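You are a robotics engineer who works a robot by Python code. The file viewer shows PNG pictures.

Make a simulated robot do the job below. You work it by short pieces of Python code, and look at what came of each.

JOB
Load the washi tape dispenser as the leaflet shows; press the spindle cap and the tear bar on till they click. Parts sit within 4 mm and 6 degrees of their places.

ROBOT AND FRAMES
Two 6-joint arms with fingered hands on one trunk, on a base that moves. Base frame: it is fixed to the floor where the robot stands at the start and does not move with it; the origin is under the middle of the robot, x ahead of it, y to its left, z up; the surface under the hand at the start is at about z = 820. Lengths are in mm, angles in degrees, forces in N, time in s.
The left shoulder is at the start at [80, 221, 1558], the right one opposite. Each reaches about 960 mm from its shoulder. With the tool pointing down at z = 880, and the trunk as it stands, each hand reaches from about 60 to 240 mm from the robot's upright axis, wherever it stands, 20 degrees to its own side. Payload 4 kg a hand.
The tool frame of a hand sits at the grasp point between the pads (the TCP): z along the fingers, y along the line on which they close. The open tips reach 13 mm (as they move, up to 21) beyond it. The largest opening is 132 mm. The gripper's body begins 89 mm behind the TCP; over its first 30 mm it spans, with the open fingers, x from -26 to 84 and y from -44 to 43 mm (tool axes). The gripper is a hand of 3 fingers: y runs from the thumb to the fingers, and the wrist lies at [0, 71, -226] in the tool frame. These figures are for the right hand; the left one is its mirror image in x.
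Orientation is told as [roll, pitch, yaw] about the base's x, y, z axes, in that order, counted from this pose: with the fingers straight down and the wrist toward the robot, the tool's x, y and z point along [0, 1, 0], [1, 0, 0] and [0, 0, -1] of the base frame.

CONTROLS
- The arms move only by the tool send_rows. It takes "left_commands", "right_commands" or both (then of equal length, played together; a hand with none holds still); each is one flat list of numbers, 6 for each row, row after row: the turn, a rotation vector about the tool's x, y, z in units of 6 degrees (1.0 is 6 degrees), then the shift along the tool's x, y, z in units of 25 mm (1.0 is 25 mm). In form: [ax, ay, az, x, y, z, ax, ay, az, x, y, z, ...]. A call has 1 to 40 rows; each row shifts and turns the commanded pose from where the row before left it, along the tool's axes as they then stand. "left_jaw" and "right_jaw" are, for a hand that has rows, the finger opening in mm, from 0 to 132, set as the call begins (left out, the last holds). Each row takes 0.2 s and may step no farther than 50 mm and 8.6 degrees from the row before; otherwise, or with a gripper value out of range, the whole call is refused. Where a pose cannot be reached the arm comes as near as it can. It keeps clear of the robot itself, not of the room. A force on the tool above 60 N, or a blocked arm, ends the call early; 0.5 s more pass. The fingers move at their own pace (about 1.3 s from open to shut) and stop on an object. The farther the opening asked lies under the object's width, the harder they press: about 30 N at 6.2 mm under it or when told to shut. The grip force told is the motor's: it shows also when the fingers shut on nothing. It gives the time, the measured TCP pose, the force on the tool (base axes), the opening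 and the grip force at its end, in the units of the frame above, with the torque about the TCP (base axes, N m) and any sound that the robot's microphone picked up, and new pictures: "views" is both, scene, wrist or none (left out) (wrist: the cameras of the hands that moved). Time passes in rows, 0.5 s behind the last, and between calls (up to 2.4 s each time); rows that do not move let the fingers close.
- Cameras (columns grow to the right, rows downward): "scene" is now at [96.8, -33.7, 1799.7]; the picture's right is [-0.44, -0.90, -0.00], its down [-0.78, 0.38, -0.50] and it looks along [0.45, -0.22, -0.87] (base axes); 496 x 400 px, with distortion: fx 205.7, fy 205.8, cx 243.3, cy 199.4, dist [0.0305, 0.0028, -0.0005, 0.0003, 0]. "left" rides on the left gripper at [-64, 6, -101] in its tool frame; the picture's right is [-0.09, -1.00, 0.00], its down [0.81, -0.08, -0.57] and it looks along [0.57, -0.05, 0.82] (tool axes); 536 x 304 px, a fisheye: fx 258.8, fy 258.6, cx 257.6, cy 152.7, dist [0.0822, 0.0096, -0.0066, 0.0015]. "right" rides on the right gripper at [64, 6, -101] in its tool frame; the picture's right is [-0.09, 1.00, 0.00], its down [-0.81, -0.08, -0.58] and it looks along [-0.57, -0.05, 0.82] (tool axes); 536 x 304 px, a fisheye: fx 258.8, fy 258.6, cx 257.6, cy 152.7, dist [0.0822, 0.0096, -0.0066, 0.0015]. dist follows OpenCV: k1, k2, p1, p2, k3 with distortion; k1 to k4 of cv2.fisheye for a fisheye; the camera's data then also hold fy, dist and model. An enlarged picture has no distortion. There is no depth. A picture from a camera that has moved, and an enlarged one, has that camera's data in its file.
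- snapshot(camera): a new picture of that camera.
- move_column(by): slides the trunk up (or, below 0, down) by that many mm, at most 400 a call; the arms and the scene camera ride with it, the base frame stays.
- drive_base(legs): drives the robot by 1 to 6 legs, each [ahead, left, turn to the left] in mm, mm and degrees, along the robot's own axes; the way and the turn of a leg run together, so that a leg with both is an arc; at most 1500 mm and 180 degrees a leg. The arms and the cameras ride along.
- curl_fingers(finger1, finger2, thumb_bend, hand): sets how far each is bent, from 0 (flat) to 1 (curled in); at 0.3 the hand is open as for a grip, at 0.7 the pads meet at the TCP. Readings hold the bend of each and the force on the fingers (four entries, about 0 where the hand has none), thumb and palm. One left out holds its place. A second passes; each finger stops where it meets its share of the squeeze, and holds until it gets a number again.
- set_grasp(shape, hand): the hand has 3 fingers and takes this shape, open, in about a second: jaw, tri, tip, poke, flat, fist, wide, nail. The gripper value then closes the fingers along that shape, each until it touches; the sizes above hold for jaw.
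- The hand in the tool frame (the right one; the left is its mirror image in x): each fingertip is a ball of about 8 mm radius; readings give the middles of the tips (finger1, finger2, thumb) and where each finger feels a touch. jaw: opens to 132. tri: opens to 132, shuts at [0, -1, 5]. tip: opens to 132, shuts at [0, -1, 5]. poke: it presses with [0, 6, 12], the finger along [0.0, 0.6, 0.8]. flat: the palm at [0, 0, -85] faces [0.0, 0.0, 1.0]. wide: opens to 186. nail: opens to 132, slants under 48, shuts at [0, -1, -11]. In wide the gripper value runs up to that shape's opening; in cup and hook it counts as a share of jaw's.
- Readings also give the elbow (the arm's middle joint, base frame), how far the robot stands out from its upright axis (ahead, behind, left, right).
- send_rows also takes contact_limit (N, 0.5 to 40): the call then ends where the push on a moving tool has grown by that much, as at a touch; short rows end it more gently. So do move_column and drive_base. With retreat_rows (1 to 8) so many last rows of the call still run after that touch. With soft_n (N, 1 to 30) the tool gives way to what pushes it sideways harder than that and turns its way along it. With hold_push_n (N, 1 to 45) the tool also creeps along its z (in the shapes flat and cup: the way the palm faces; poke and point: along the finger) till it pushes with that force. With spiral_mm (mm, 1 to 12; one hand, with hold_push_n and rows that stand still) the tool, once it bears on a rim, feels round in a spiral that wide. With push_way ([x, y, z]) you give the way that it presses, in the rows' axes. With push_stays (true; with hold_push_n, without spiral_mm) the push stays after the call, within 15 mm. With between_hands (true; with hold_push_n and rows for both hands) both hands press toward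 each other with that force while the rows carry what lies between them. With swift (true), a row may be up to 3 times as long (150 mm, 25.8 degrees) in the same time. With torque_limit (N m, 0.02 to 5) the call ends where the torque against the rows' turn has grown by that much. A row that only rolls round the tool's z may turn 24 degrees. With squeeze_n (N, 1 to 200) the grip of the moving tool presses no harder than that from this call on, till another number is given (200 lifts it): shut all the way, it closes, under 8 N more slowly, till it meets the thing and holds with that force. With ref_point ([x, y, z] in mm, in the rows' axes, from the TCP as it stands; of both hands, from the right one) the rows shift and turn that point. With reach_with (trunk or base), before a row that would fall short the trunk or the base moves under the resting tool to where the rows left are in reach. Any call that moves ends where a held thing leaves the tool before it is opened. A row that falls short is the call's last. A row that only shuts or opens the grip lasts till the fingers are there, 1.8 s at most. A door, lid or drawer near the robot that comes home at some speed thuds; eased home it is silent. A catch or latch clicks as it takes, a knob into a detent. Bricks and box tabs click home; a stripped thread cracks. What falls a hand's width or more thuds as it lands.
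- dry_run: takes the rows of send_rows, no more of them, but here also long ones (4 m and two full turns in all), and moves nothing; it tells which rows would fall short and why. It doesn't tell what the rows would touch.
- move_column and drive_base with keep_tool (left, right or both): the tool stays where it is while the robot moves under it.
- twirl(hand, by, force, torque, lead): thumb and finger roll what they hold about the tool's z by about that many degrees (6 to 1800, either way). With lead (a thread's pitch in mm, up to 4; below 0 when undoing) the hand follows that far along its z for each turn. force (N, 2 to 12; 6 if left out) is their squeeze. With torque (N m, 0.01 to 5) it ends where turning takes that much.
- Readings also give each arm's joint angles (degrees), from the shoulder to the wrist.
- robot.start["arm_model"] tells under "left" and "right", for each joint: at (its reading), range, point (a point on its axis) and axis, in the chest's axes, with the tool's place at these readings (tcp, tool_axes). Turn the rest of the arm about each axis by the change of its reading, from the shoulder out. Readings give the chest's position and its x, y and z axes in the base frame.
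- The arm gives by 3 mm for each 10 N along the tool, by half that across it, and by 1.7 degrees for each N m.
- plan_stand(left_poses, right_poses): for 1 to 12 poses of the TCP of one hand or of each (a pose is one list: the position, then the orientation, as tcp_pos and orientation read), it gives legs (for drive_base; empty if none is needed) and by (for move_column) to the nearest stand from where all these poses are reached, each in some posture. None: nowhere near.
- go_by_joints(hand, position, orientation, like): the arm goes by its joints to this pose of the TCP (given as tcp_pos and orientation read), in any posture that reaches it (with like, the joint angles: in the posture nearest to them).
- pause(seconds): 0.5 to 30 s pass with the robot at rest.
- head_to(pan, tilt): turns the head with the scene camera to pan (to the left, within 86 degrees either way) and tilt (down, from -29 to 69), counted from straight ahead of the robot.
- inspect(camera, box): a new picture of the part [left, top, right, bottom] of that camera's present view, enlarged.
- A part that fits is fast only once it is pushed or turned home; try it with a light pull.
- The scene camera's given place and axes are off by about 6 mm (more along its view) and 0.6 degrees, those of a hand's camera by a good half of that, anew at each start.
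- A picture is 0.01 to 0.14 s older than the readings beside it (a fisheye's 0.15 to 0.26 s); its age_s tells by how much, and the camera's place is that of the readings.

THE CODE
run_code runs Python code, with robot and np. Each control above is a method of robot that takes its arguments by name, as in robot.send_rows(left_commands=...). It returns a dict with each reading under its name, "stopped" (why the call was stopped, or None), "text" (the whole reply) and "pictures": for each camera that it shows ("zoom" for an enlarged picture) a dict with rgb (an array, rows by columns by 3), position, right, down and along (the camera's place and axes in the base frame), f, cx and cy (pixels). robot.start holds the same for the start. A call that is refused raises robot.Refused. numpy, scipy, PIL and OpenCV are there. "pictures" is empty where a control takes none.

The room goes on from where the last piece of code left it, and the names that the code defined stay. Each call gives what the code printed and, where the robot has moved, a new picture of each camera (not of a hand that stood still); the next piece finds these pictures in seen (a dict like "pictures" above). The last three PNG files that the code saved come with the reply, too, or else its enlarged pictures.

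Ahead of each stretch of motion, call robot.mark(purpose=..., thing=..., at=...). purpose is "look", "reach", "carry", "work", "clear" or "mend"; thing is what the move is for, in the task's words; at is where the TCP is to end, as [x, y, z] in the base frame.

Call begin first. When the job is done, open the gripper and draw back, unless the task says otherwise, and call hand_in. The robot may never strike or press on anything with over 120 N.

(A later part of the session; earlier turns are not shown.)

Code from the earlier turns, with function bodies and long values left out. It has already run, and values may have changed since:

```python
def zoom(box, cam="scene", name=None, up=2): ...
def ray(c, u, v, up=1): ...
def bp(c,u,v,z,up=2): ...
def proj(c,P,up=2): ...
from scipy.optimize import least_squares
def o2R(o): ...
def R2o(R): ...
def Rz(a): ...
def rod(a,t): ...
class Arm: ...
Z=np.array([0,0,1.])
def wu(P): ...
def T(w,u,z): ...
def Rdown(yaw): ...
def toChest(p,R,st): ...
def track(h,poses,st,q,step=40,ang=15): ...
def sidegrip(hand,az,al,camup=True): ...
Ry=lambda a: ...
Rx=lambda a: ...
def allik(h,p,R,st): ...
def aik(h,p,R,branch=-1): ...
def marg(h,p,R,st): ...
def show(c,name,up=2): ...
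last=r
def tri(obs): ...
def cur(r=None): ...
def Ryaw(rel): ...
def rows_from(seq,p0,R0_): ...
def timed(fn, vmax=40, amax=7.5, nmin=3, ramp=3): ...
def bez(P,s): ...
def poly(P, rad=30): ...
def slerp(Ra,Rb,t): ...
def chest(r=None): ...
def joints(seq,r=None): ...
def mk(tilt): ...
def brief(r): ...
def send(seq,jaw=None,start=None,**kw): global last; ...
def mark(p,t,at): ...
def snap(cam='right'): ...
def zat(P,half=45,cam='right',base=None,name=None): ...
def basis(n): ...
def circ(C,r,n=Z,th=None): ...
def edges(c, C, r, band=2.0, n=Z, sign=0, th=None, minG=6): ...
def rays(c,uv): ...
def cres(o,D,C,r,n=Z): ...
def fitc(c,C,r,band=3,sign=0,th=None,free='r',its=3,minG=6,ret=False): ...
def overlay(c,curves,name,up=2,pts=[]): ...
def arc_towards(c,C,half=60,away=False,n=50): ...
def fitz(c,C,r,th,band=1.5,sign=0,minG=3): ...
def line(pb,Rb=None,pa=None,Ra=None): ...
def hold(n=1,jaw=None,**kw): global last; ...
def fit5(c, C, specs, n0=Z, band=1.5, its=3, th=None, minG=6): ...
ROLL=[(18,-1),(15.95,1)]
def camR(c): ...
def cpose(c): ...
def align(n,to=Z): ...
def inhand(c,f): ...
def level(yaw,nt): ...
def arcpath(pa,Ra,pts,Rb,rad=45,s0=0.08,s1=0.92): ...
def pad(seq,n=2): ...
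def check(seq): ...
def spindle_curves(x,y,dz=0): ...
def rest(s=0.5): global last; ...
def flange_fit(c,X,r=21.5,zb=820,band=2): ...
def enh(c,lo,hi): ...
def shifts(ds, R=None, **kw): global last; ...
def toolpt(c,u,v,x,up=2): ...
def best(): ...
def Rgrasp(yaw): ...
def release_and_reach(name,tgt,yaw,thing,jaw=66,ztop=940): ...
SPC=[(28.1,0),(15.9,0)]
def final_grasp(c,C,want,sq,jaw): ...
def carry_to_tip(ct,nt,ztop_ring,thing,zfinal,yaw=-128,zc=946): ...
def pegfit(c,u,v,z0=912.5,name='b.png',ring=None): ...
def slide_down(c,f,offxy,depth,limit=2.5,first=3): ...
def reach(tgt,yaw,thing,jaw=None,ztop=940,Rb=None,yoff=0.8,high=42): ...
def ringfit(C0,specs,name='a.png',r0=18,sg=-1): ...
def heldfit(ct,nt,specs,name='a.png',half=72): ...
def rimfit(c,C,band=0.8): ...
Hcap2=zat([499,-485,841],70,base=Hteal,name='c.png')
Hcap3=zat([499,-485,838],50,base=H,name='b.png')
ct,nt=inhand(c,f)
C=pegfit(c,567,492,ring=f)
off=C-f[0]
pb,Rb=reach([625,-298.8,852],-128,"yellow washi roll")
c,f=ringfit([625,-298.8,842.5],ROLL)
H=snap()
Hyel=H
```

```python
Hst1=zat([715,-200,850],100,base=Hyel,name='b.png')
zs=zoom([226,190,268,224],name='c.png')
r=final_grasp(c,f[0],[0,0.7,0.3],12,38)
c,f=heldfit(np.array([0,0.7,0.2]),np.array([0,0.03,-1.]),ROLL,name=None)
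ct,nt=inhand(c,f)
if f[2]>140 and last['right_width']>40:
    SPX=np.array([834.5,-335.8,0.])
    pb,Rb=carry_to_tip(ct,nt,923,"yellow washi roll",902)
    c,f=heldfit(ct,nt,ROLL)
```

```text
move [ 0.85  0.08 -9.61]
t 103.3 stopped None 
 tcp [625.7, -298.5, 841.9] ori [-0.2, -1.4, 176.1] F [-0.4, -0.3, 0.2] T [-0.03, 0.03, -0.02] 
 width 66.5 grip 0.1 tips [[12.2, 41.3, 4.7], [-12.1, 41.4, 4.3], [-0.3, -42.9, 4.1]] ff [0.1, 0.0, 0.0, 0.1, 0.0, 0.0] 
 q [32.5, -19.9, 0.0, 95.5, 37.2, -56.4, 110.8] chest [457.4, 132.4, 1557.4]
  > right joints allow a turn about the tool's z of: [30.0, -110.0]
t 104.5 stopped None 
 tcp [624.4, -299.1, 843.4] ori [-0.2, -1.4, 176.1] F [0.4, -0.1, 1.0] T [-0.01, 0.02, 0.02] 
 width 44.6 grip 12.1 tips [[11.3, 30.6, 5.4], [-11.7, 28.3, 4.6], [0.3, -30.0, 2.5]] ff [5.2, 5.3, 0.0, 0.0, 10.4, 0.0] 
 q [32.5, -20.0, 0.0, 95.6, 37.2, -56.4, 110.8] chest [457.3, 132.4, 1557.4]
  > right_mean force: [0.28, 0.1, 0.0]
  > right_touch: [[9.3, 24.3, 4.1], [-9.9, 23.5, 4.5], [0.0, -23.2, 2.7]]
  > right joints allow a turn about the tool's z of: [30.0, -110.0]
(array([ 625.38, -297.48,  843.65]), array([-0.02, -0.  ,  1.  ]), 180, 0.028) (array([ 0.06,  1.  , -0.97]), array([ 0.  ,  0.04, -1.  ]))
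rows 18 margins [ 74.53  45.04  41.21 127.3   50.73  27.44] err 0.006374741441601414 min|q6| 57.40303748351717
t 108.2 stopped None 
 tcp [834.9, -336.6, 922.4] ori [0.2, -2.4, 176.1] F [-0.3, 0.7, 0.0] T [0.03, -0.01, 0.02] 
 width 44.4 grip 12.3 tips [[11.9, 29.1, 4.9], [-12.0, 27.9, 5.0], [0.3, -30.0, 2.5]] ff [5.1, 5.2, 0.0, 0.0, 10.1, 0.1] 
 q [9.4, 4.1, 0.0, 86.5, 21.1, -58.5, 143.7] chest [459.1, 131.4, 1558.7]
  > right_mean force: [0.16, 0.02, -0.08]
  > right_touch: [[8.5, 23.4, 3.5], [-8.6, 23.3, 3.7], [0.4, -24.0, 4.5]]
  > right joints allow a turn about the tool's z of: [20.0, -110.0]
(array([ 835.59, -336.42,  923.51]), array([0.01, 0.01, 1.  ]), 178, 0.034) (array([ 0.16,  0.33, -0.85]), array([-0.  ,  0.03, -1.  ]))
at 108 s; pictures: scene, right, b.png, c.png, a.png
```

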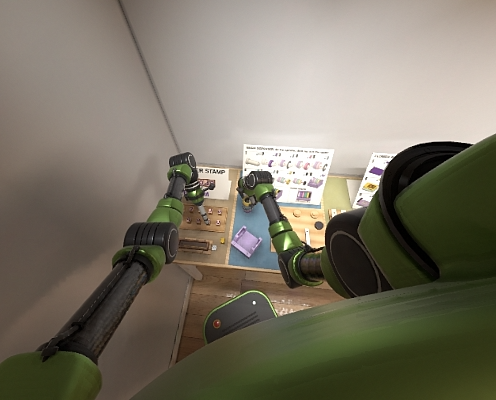

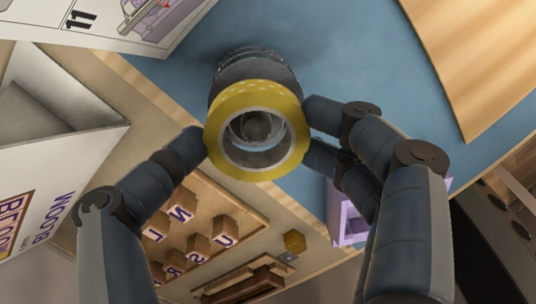

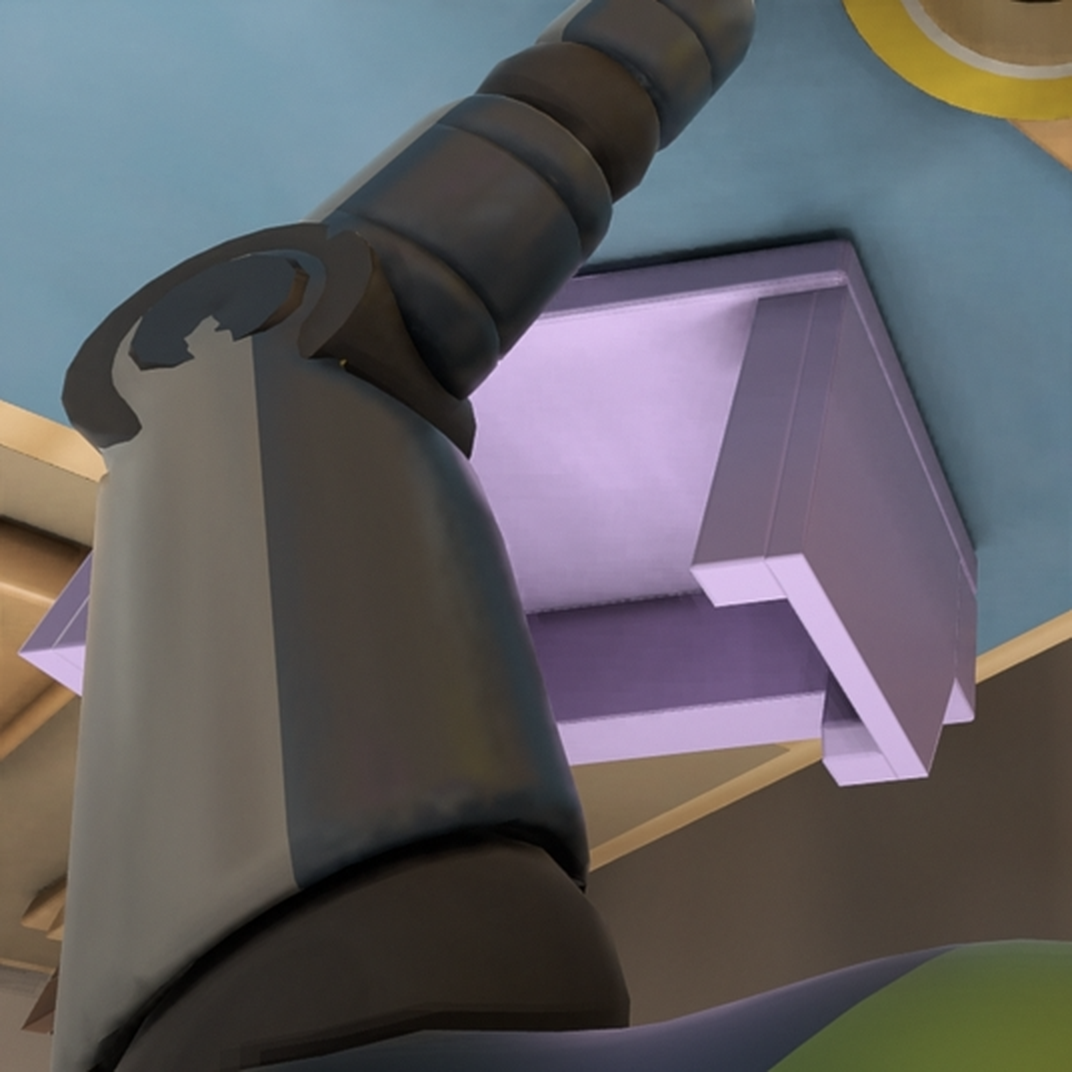

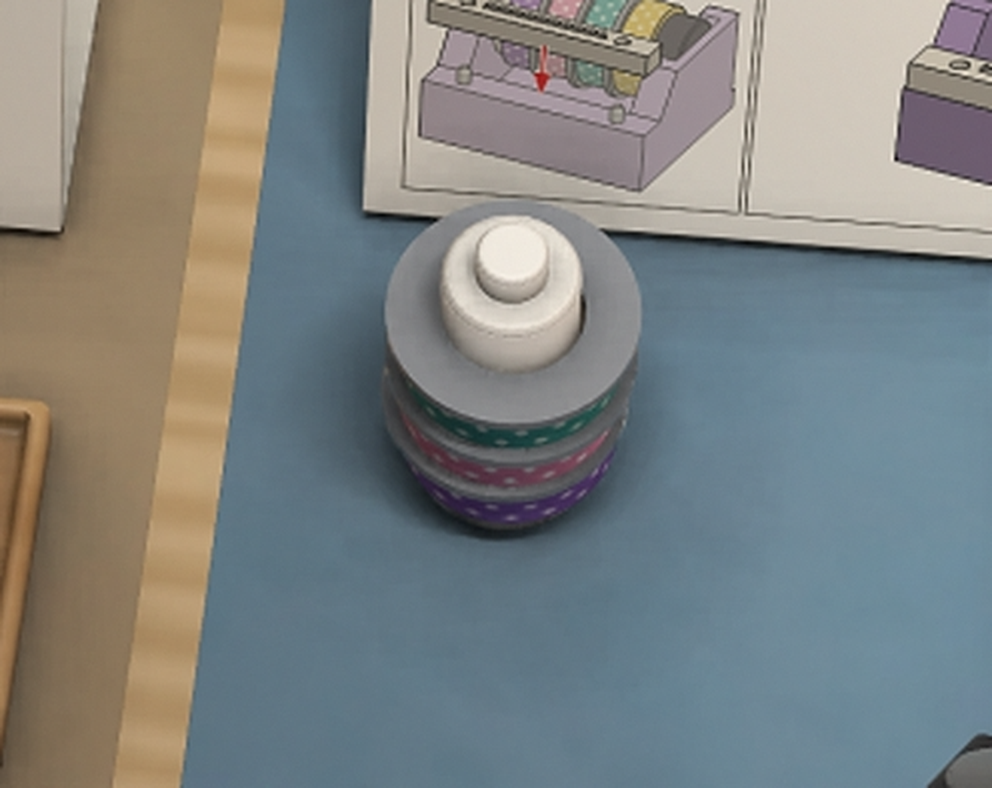

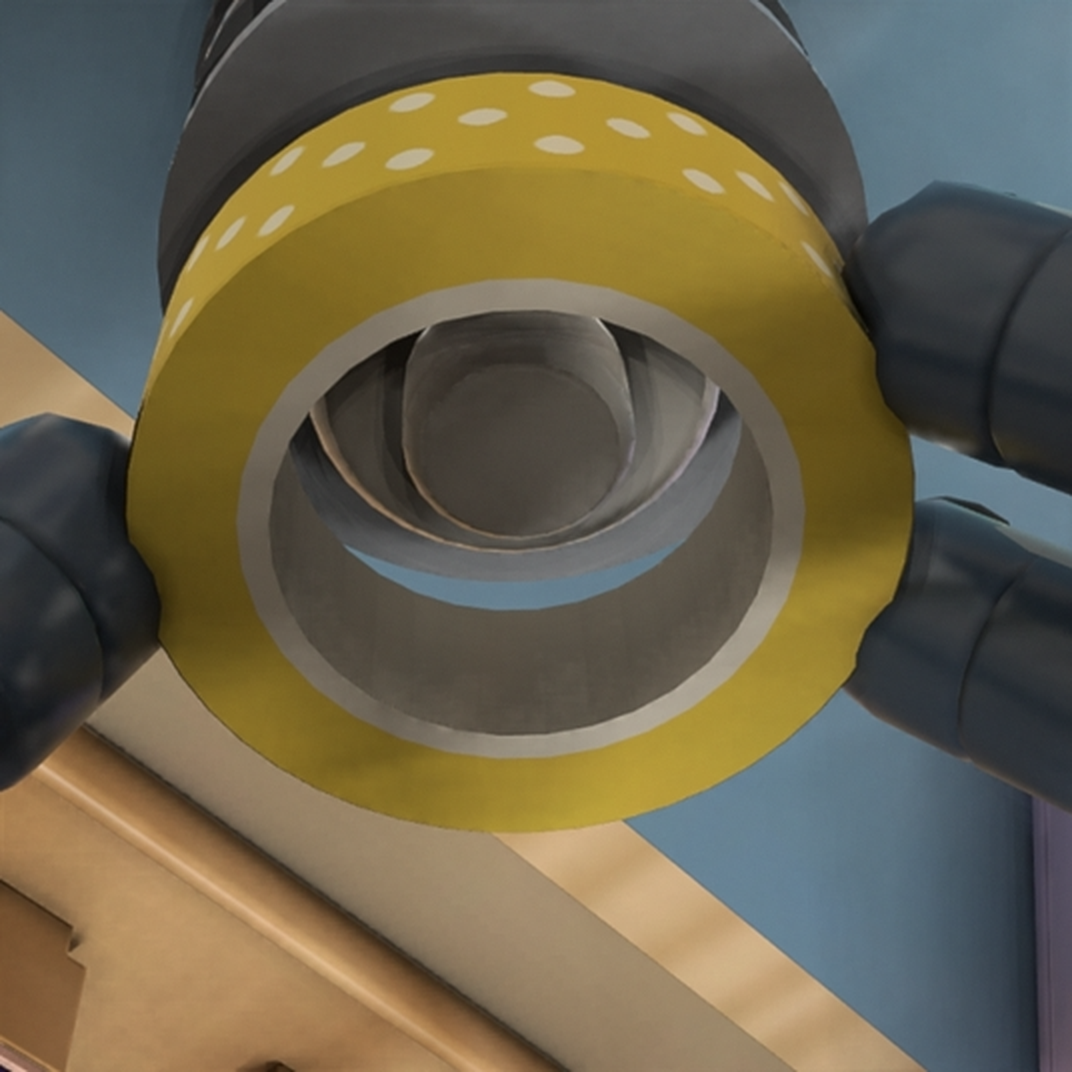

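```python
C=pegfit(c,521,450,ring=f); off=C-f[0]; print('offset',off,np.degrees(f[1][:2]))
if np.abs(off[:2]).max()<3 and abs(C[2]-913.5)<2.5:
    depth=(f[0][2]-15)-(C[2]-26.3)+0.3; print(depth)
    r=slide_down(c,f,(off[0],off[1]+0.4),depth)
    H=snap(); cz=zat([835,-335,900],85,base=H,name='a.png')
```

```text
peg [ 835.13 -337.08  913.91] 90 0.096
offset [-0.46 -0.66 -9.6 ] [0.49 0.39]
21.19734409738071
t 110.4 stopped None 
 tcp [834.9, -336.4, 901.3] ori [-0.1, -1.9, 176.0] F [0.4, -0.4, 1.7] T [0.0, -0.03, -0.02] 
 width 44.4 grip 12.2 tips [[11.9, 29.1, 4.9], [-12.0, 27.9, 5.0], [0.3, -30.0, 2.5]] ff [5.2, 5.2, 0.1, 0.1, 10.2, 0.0] 
 q [9.8, 4.5, 0.0, 82.3, 22.7, -55.1, 141.5] chest [459.1, 131.4, 1558.7]
  > right_touch: [[8.3, 24.1, 3.7], [-8.5, 23.1, 4.3], [-0.2, -23.4, 4.4]]
  > right joints allow a turn about the tool's z of: [20.0, -140.0]
at 110 s; pictures: scene, right, b.png, a.png
```

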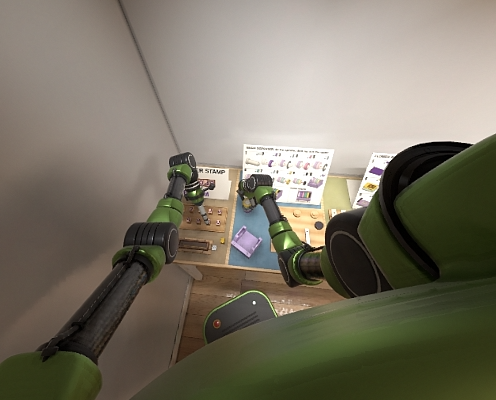

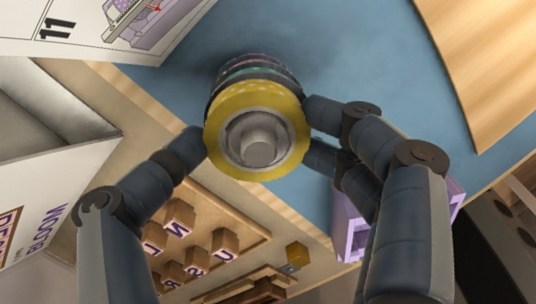

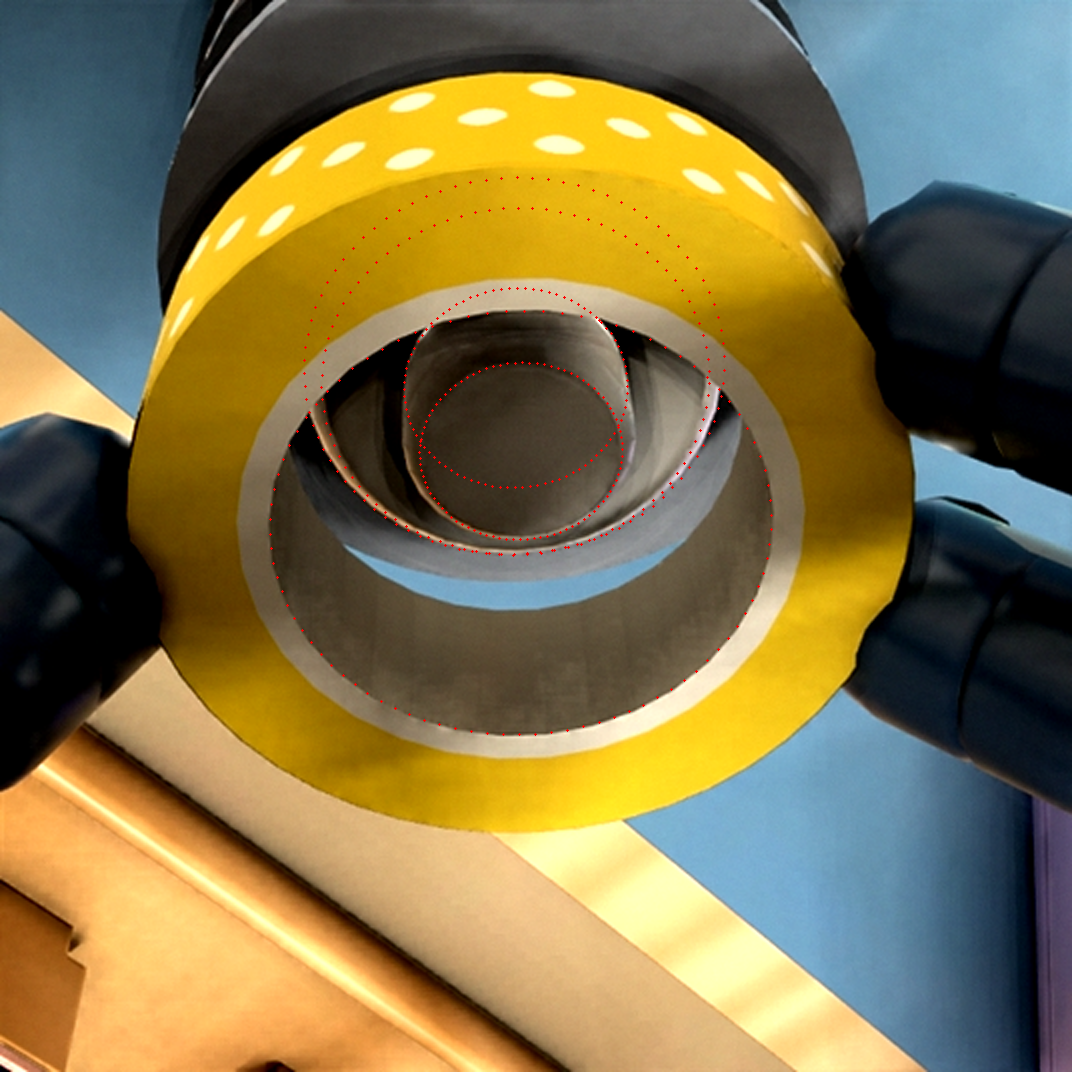

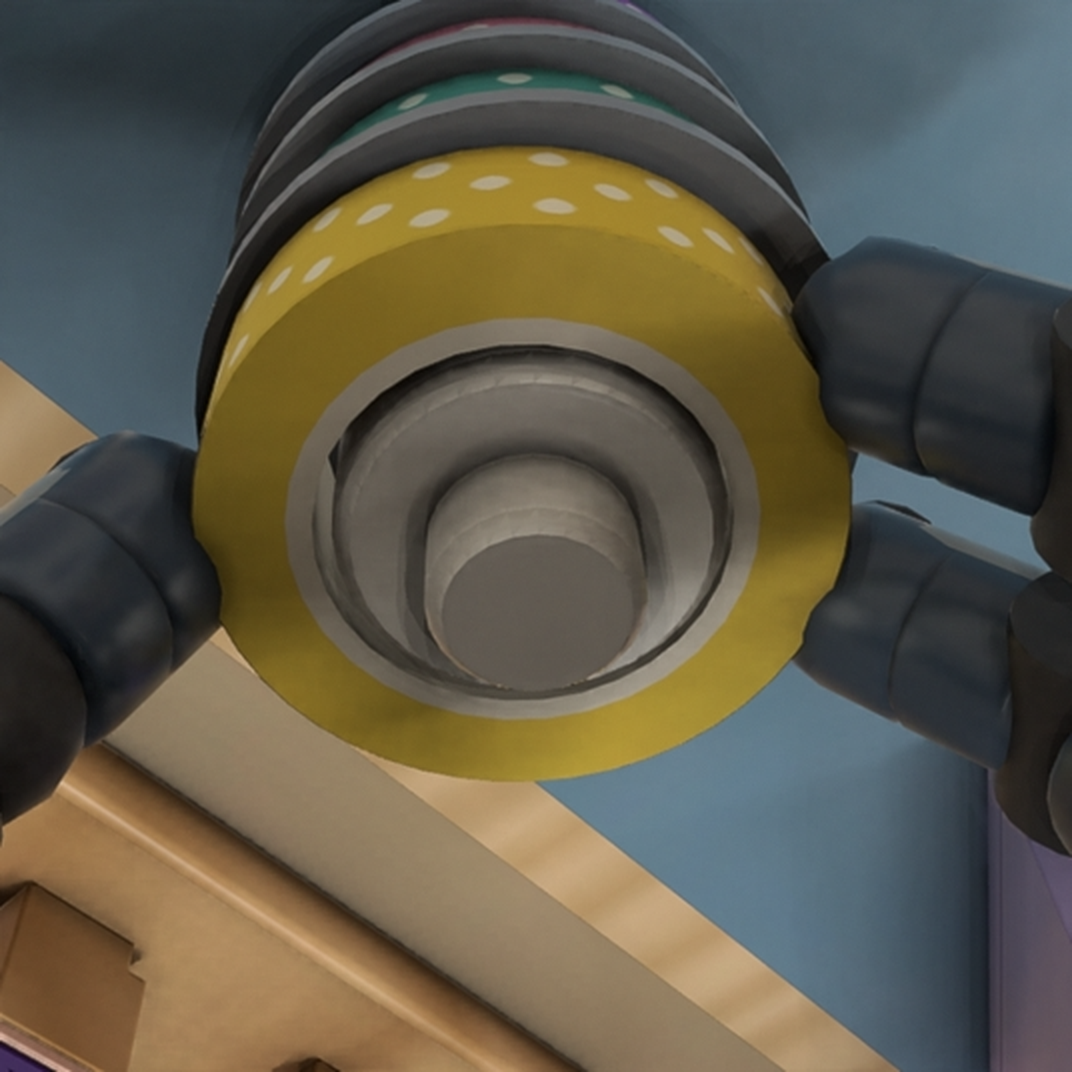

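```python
mark("clear","yellow washi roll",[835,-336.5,940])
hold(3,jaw=60)
H=snap(); cY=zat([835,-336,893],85,base=H)
fY=fit5(cY,[835.3,-336.7,902.3],[(18,-1),(24.85,0)],band=1.2,minG=2); print('yellow',fY)
u,v=proj(cY,[835,-336.7,913.5])[0]; print(u,v)
overlay(cY,[circ(fY[0],18,fY[1]),circ(fY[0],24.85,fY[1])],'a.png',pts=[np.array([835,-336.7,913.5])])
# cap
g=bp(Hcap3,530,565,840); 
thf=arc_towards(Hcap3,g,85,True,60); thn=arc_towards(Hcap3,g,60,False,40)
print('cap far silhouette',fitc(Hcap3,g,20.3,band=1.5,th=thf,minG=4))
g2=bp(Hcap2,610,545,840)
overlay(enh(Hcap3,10,130),[circ(g,20),circ(g-[0,0,1.5],21),circ(g-[0,0,13],21)],'b.png')
print(g,g2,tri([(Hcap3,530,565),(Hcap2,606,548)]))
```

```text
t 111.9 stopped None 
 tcp [834.7, -336.1, 901.0] ori [-0.2, -1.9, 176.0] F [0.3, 0.1, 0.3] T [0.03, -0.02, 0.01] 
 width 59.8 grip 0.1 tips [[11.4, 36.8, 4.9], [-10.8, 36.5, 5.0], [-0.1, -38.3, 3.7]] ff [0.0, 0.0, 0.0, 0.1, 0.0, 0.1] 
 q [9.8, 4.5, 0.0, 82.3, 22.7, -55.1, 141.5] chest [459.1, 131.3, 1558.7]
  > right_mean force: [-0.05, -0.13, 0.39]
  > right joints allow a turn about the tool's z of: [20.0, -140.0]
yellow (array([ 835.23, -337.21,  903.25]), array([-0.01,  0.  ,  1.  ]), 167, 0.053)
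541.0062200494076 683.6868983828609
cap far silhouette (array([ 497.67, -482.34,  840.  ]), np.float64(21.04), 60, 0.083)
[ 497.53 -483.37  840.  ] [ 498.15 -488.36  840.  ] (array([ 498.31, -487.08,  842.59]), np.float64(1.4418880897789506))
at 112 s; pictures: scene, right, a.png, b.png
```

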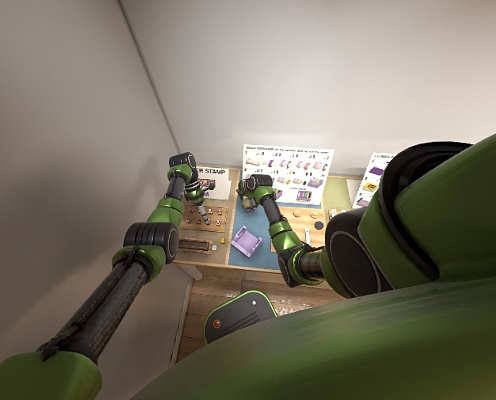

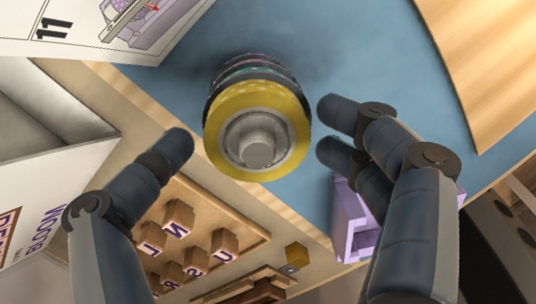

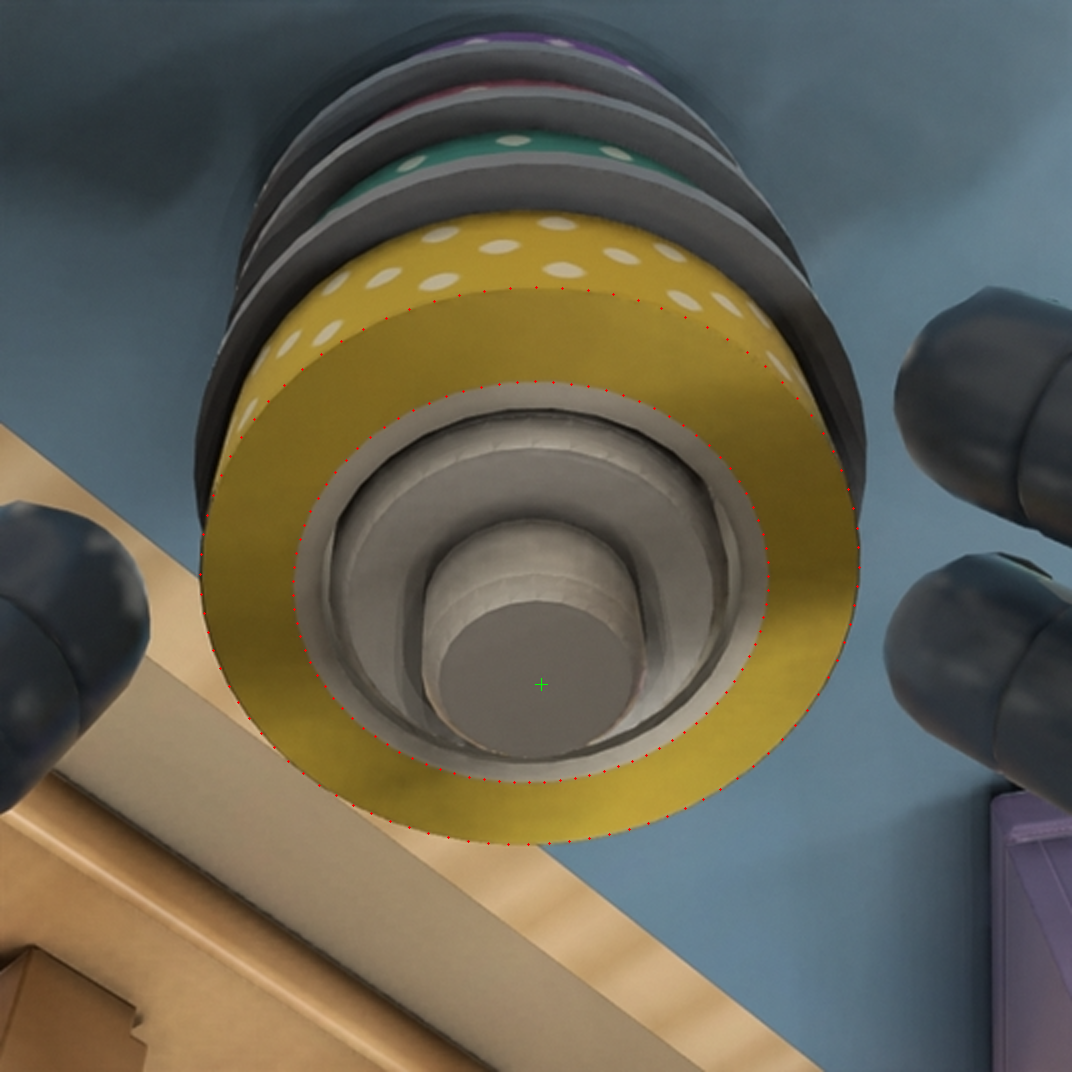

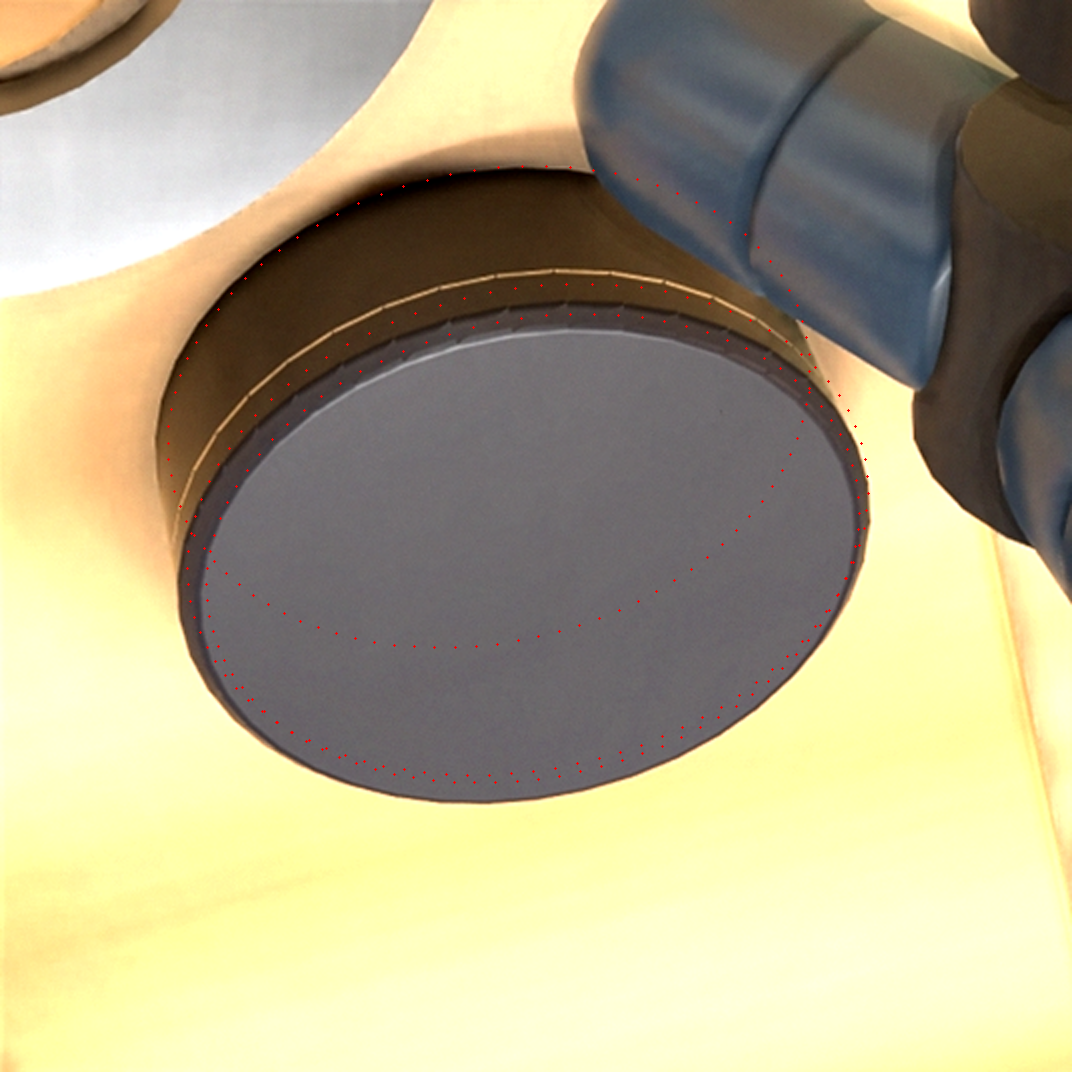

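```python
CY=pegfit(cY,537,679,z0=913.5); print(CY-fY[0])
ce=enh(cY,40,170)
sh=fitc(ce,CY-[0,0,9],13.7,band=0.5,minG=1.0,th=arc_towards(cY,CY,110,n=80)); print('shoulder',sh)
REF={}
def nearfit(c,C,r,half=62,band=0.8,sign=0,free='xy',minG=2):
    return fitc(c,C,r,band=band,sign=sign,th=arc_towards(c,np.array(C),half,n=60),free=free,minG=minG)
z0=fY[0][2]
REF['yb']=nearfit(cY,[*fY[0][:2],z0-15],24.85,sign=-1); 
for k,dz in [('s3',15),('s2',33),('s1',51)]:
    REF[k]=nearfit(cY,[*CY[:2],z0-dz],28.1,half=50,band=1.2,sign=1)
for k,v in REF.items(): print(k,v,v[0]-CY)
overlay(cY,[circ(v[0],v[1]) for v in REF.values()],'a.png')
pb,Rb=reach([498.3,-485.5,851],-128,"spindle cap",jaw=60)
H=snap(); c=zat([498.3,-485.5,842],65,base=H,name='c.png')
```

```text
peg [ 835.27 -337.52  914.45] 90 0.054
[ 0.04 -0.31 11.2 ]
shoulder (array([ 835.37, -337.56,  905.45]), np.float64(13.68), 63, 0.068)
yb (array([ 835.3 , -337.12,  888.25]), 24.85, 53, 0.12) [  0.03   0.4  -26.2 ]
s3 (array([ 834.6 , -337.33,  888.25]), 28.1, 58, 0.033) [ -0.67   0.19 -26.2 ]
s2 (array([ 834.7 , -337.24,  870.25]), 28.1, 60, 0.039) [ -0.57   0.28 -44.2 ]
s1 (array([ 835.93, -336.74,  852.25]), 28.1, 55, 0.056) [  0.66   0.77 -62.2 ]
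rows 20 margins [ 41.49  61.25  50.95 124.24  31.71  28.98] err 0.004485129815486344 min|q6| 56.115073516678954
t 116.0 stopped None 
 tcp [498.3, -484.5, 849.1] ori [0.0, -0.7, 175.6] F [0.3, -0.3, 0.3] T [0.01, 0.02, -0.01] 
 width 59.4 grip 0.1 tips [[11.4, 36.8, 4.9], [-10.8, 36.5, 5.0], [-0.1, -38.3, 3.7]] ff [0.0, 0.0, 0.0, 0.1, 0.0, 0.0] 
 q [65.9, 1.9, 0.0, 76.4, 40.2, -78.6, 85.2] chest [457.3, 129.9, 1559.1]
  > right_mean force: [0.35, -0.13, -0.41]
  > right joints allow a turn about the tool's z of: [70.0, -280.0]
at 116 s; pictures: scene, right, b.png, a.png, c.png
```

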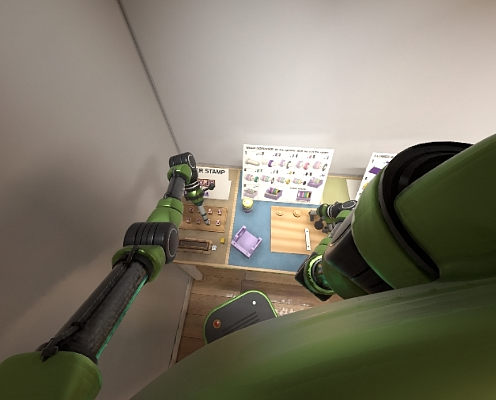

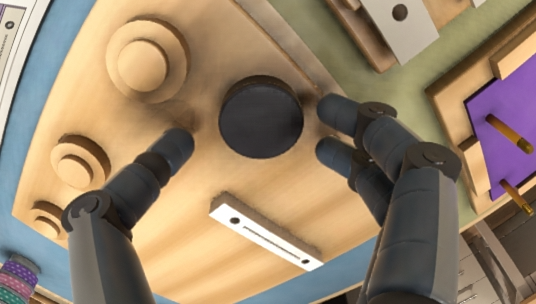

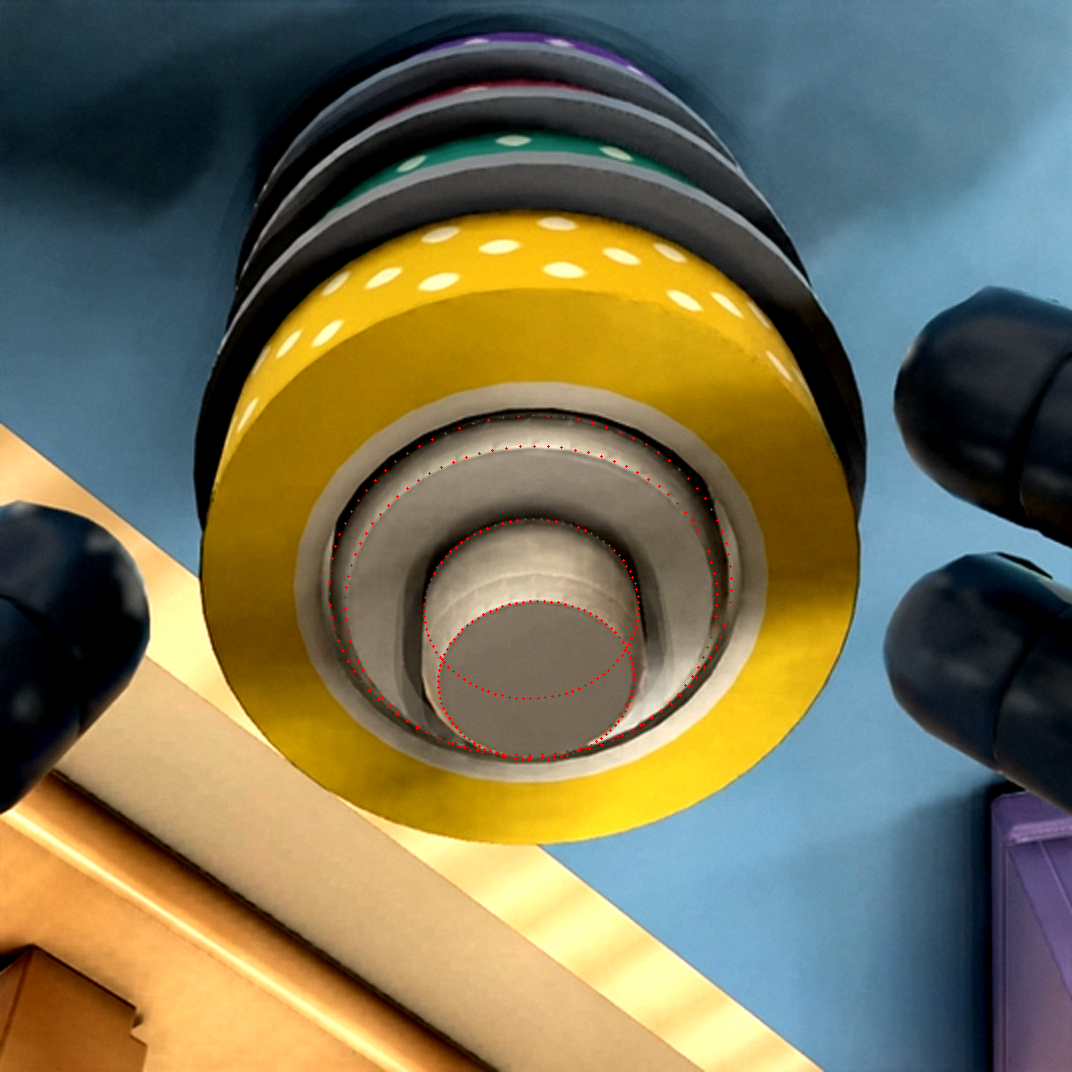

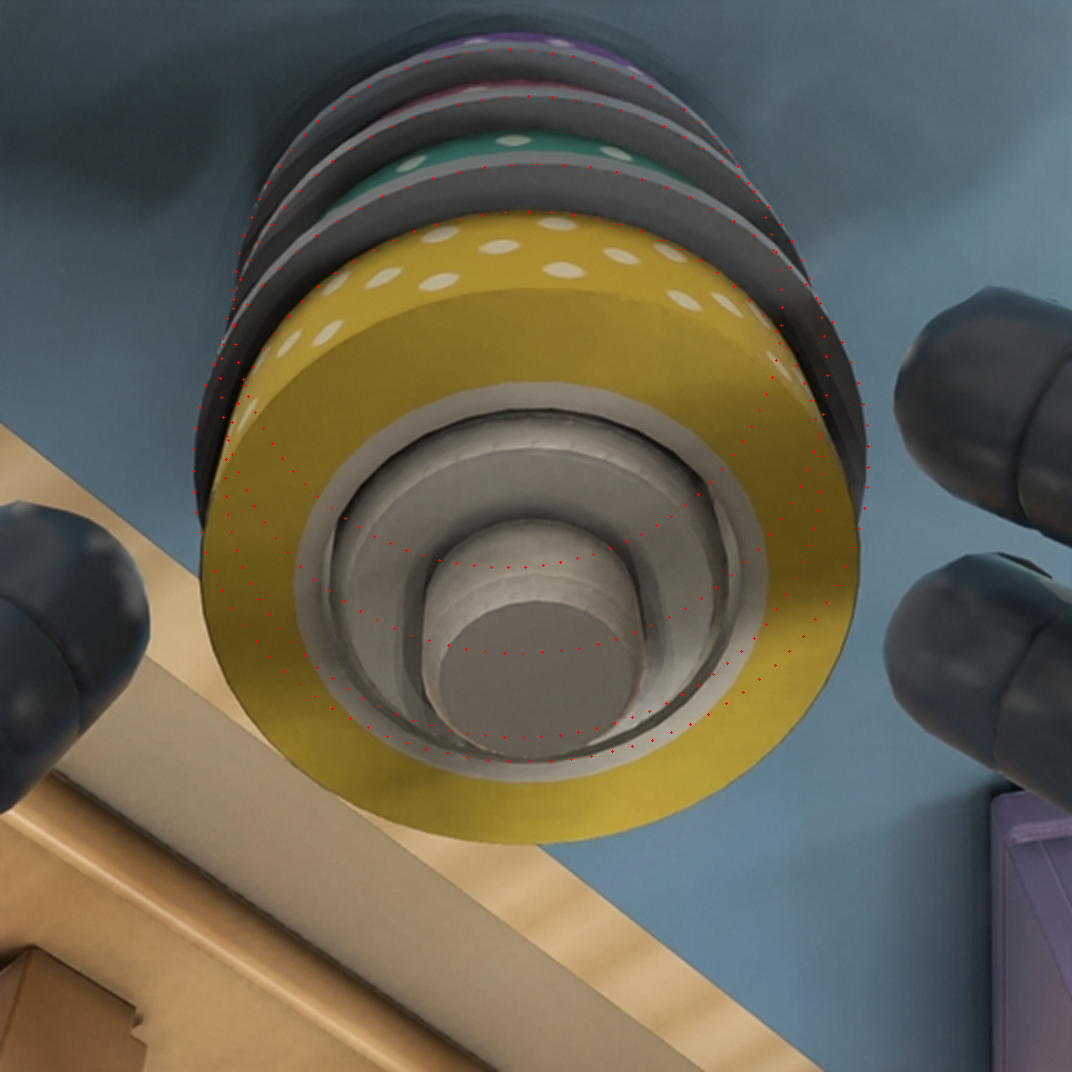

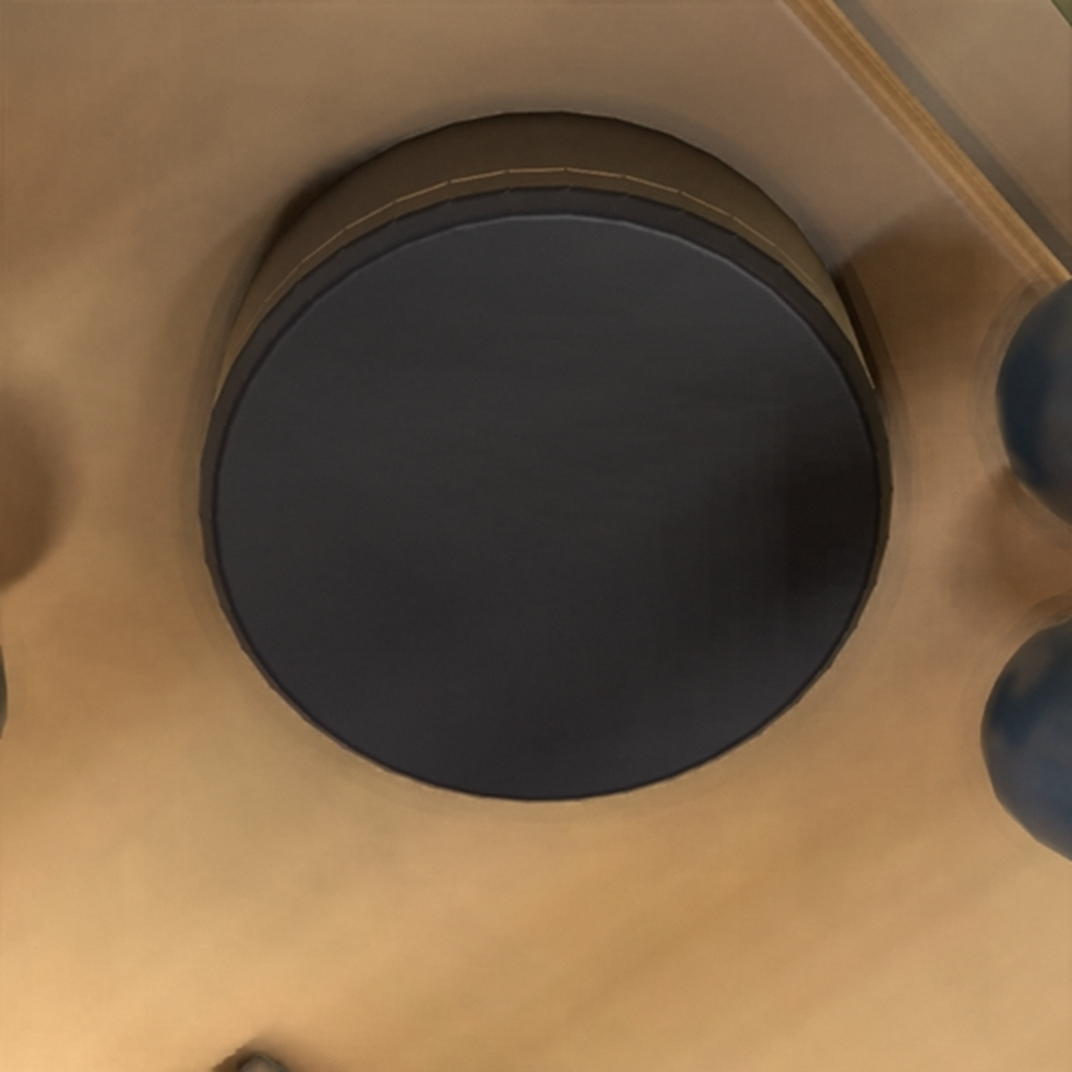

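```python
g=bp(c,546,493,841); ce=enh(c,10,140)
fc=fit5(ce,g,[(21,0)],band=0.6,minG=2); print(fc,inhand(c,fc))
fc2=fitc(ce,fc[0],21,band=0.4,free='z',minG=2); print(fc2)
print('bottom',fitz(ce,[*fc2[0][:2],828],21,arc_towards(c,fc2[0],45),band=1.2,sign=1))
ff=fitc(enh(c,20,80),fc2[0]+[0,0,1.2],20,band=0.35,minG=1.0); print('flat',ff)
overlay(ce,[circ(fc2[0],21),circ(ff[0],ff[1]),circ(fc2[0]-[0,0,12.5],21)],'a.png')
print(cpose(c)[0])
Hbar4=zat([510,-395,835],80,base=H,name='b.png')
```

```text
(array([ 497.33, -489.52,  842.91]), array([ 0.02, -0.12,  0.99]), 69, 0.073) (array([6.73, 2.42, 7.28]), array([ 0.12, -0.02, -0.99]))
(array([ 497.32, -489.43,  844.11]), 21, 68, 0.113)
bottom (np.float64(826.0077482832339), 37, np.float64(0.4364427054012309))
flat (array([ 497.02, -488.79,  845.31]), np.float64(20.04), 90, 0.058)
[ 500.36 -483.    850.16]
at 116 s; pictures: a.png, b.png
```

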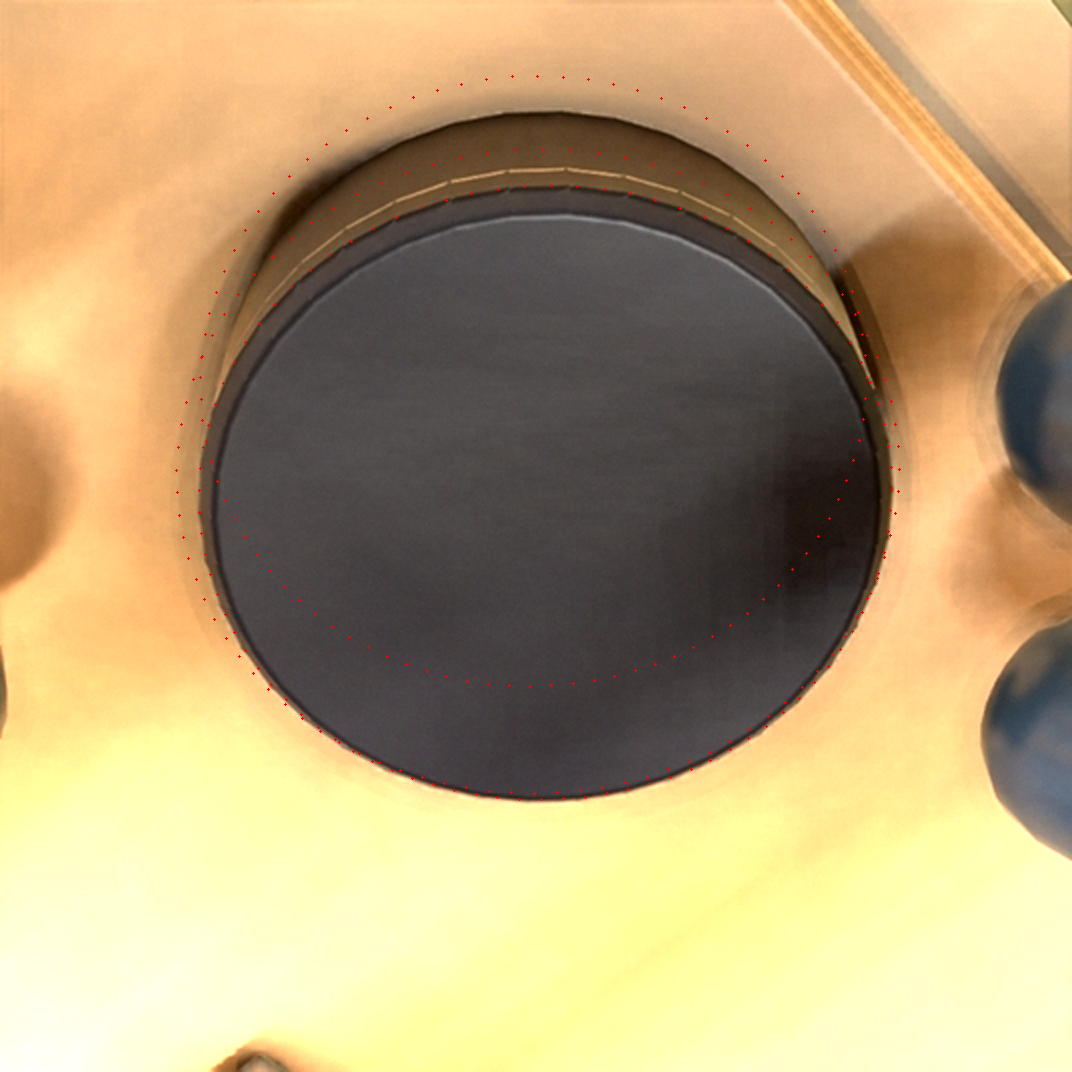

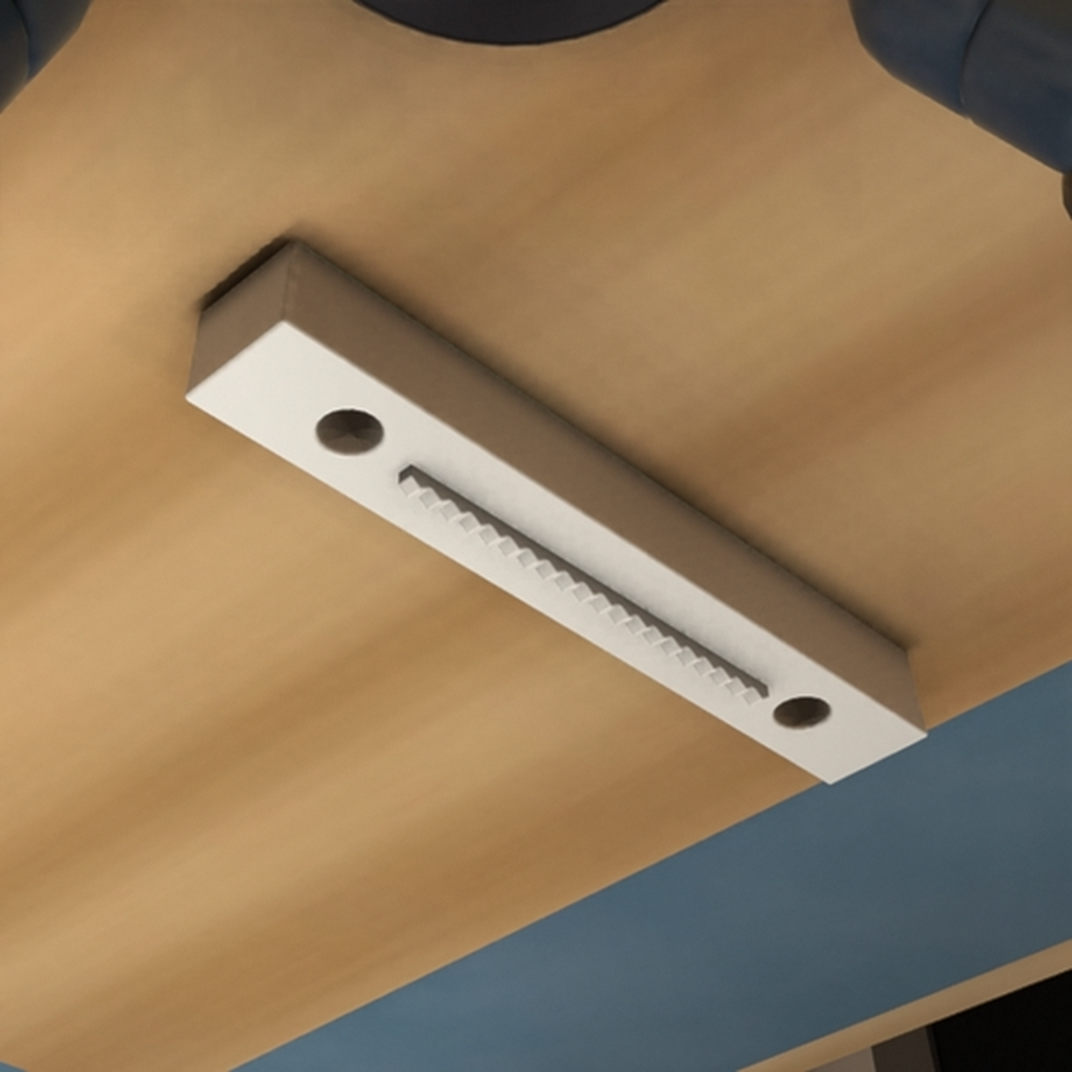

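```python
def ptsfit(c,pts,r,C0,up=2):
    o=np.array(c['position']); D=np.array([ray(c,u,v,up)[1] for u,v in pts])
    s=least_squares(lambda x:cres(o,D,x,r),C0); return s.x,s.fun
Cr,e=ptsfit(c,[(200,485),(891,485),(545,188),(545,801),(300,718),(790,712),(290,293),(800,285)],21,[497,-487,840]); print(Cr,e)
def capfit(c,C,n=Z,th=None,lo=10,hi=140,name='a.png',tilt=True):
    ce=enh(c,lo,hi); C=np.array(C,float); n=np.array(n,float)
    for k in range(3):
        uv=edges(ce,C,21,0.45 if k==0 else 0.25,n=n,th=th,minG=1.5); o,D=rays(c,uv); a,b,_=basis(n)
        def nn(x): v=n+(a*x[3]+b*x[4])*tilt; return v/np.linalg.norm(v)
        s=least_squares(lambda x:np.r_[cres(o,D,x[:3],21,nn(x)),x[3:]*1e-3],np.r_[C,0,0],loss='cauchy',f_scale=0.08,x_scale=[1,1,1,.02,.02]); C=s.x[:3]; n=nn(s.x)
    overlay(ce,[circ(C,21,n),circ(C+n*1.0,20,n),circ(C-n*12,21,n)],name)
    return C,n,len(uv),round(float(np.median(np.abs(s.fun))),3)
fc=capfit(c,Cr); print(fc,inhand(c,fc))
print('bottom',fitz(ce,[*fc[0][:2],fc[0][2]-12],21,arc_towards(c,fc[0],45),band=0.6,sign=1))
```

```text
[ 497.35 -485.84  840.4 ] [-0.05 -0.06  0.07 -0.14  0.11  0.12 -0.03 -0.03]
(array([ 497.34, -486.02,  840.31]), array([-0., -0.,  1.]), 90, 0.022) (array([3.24, 2.64, 9.89]), array([ 0.  ,  0.02, -1.  ]))
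bottom (np.float64(827.4942003200225), 50, np.float64(0.23438611959721967))
at 116 s; pictures: a.png
```

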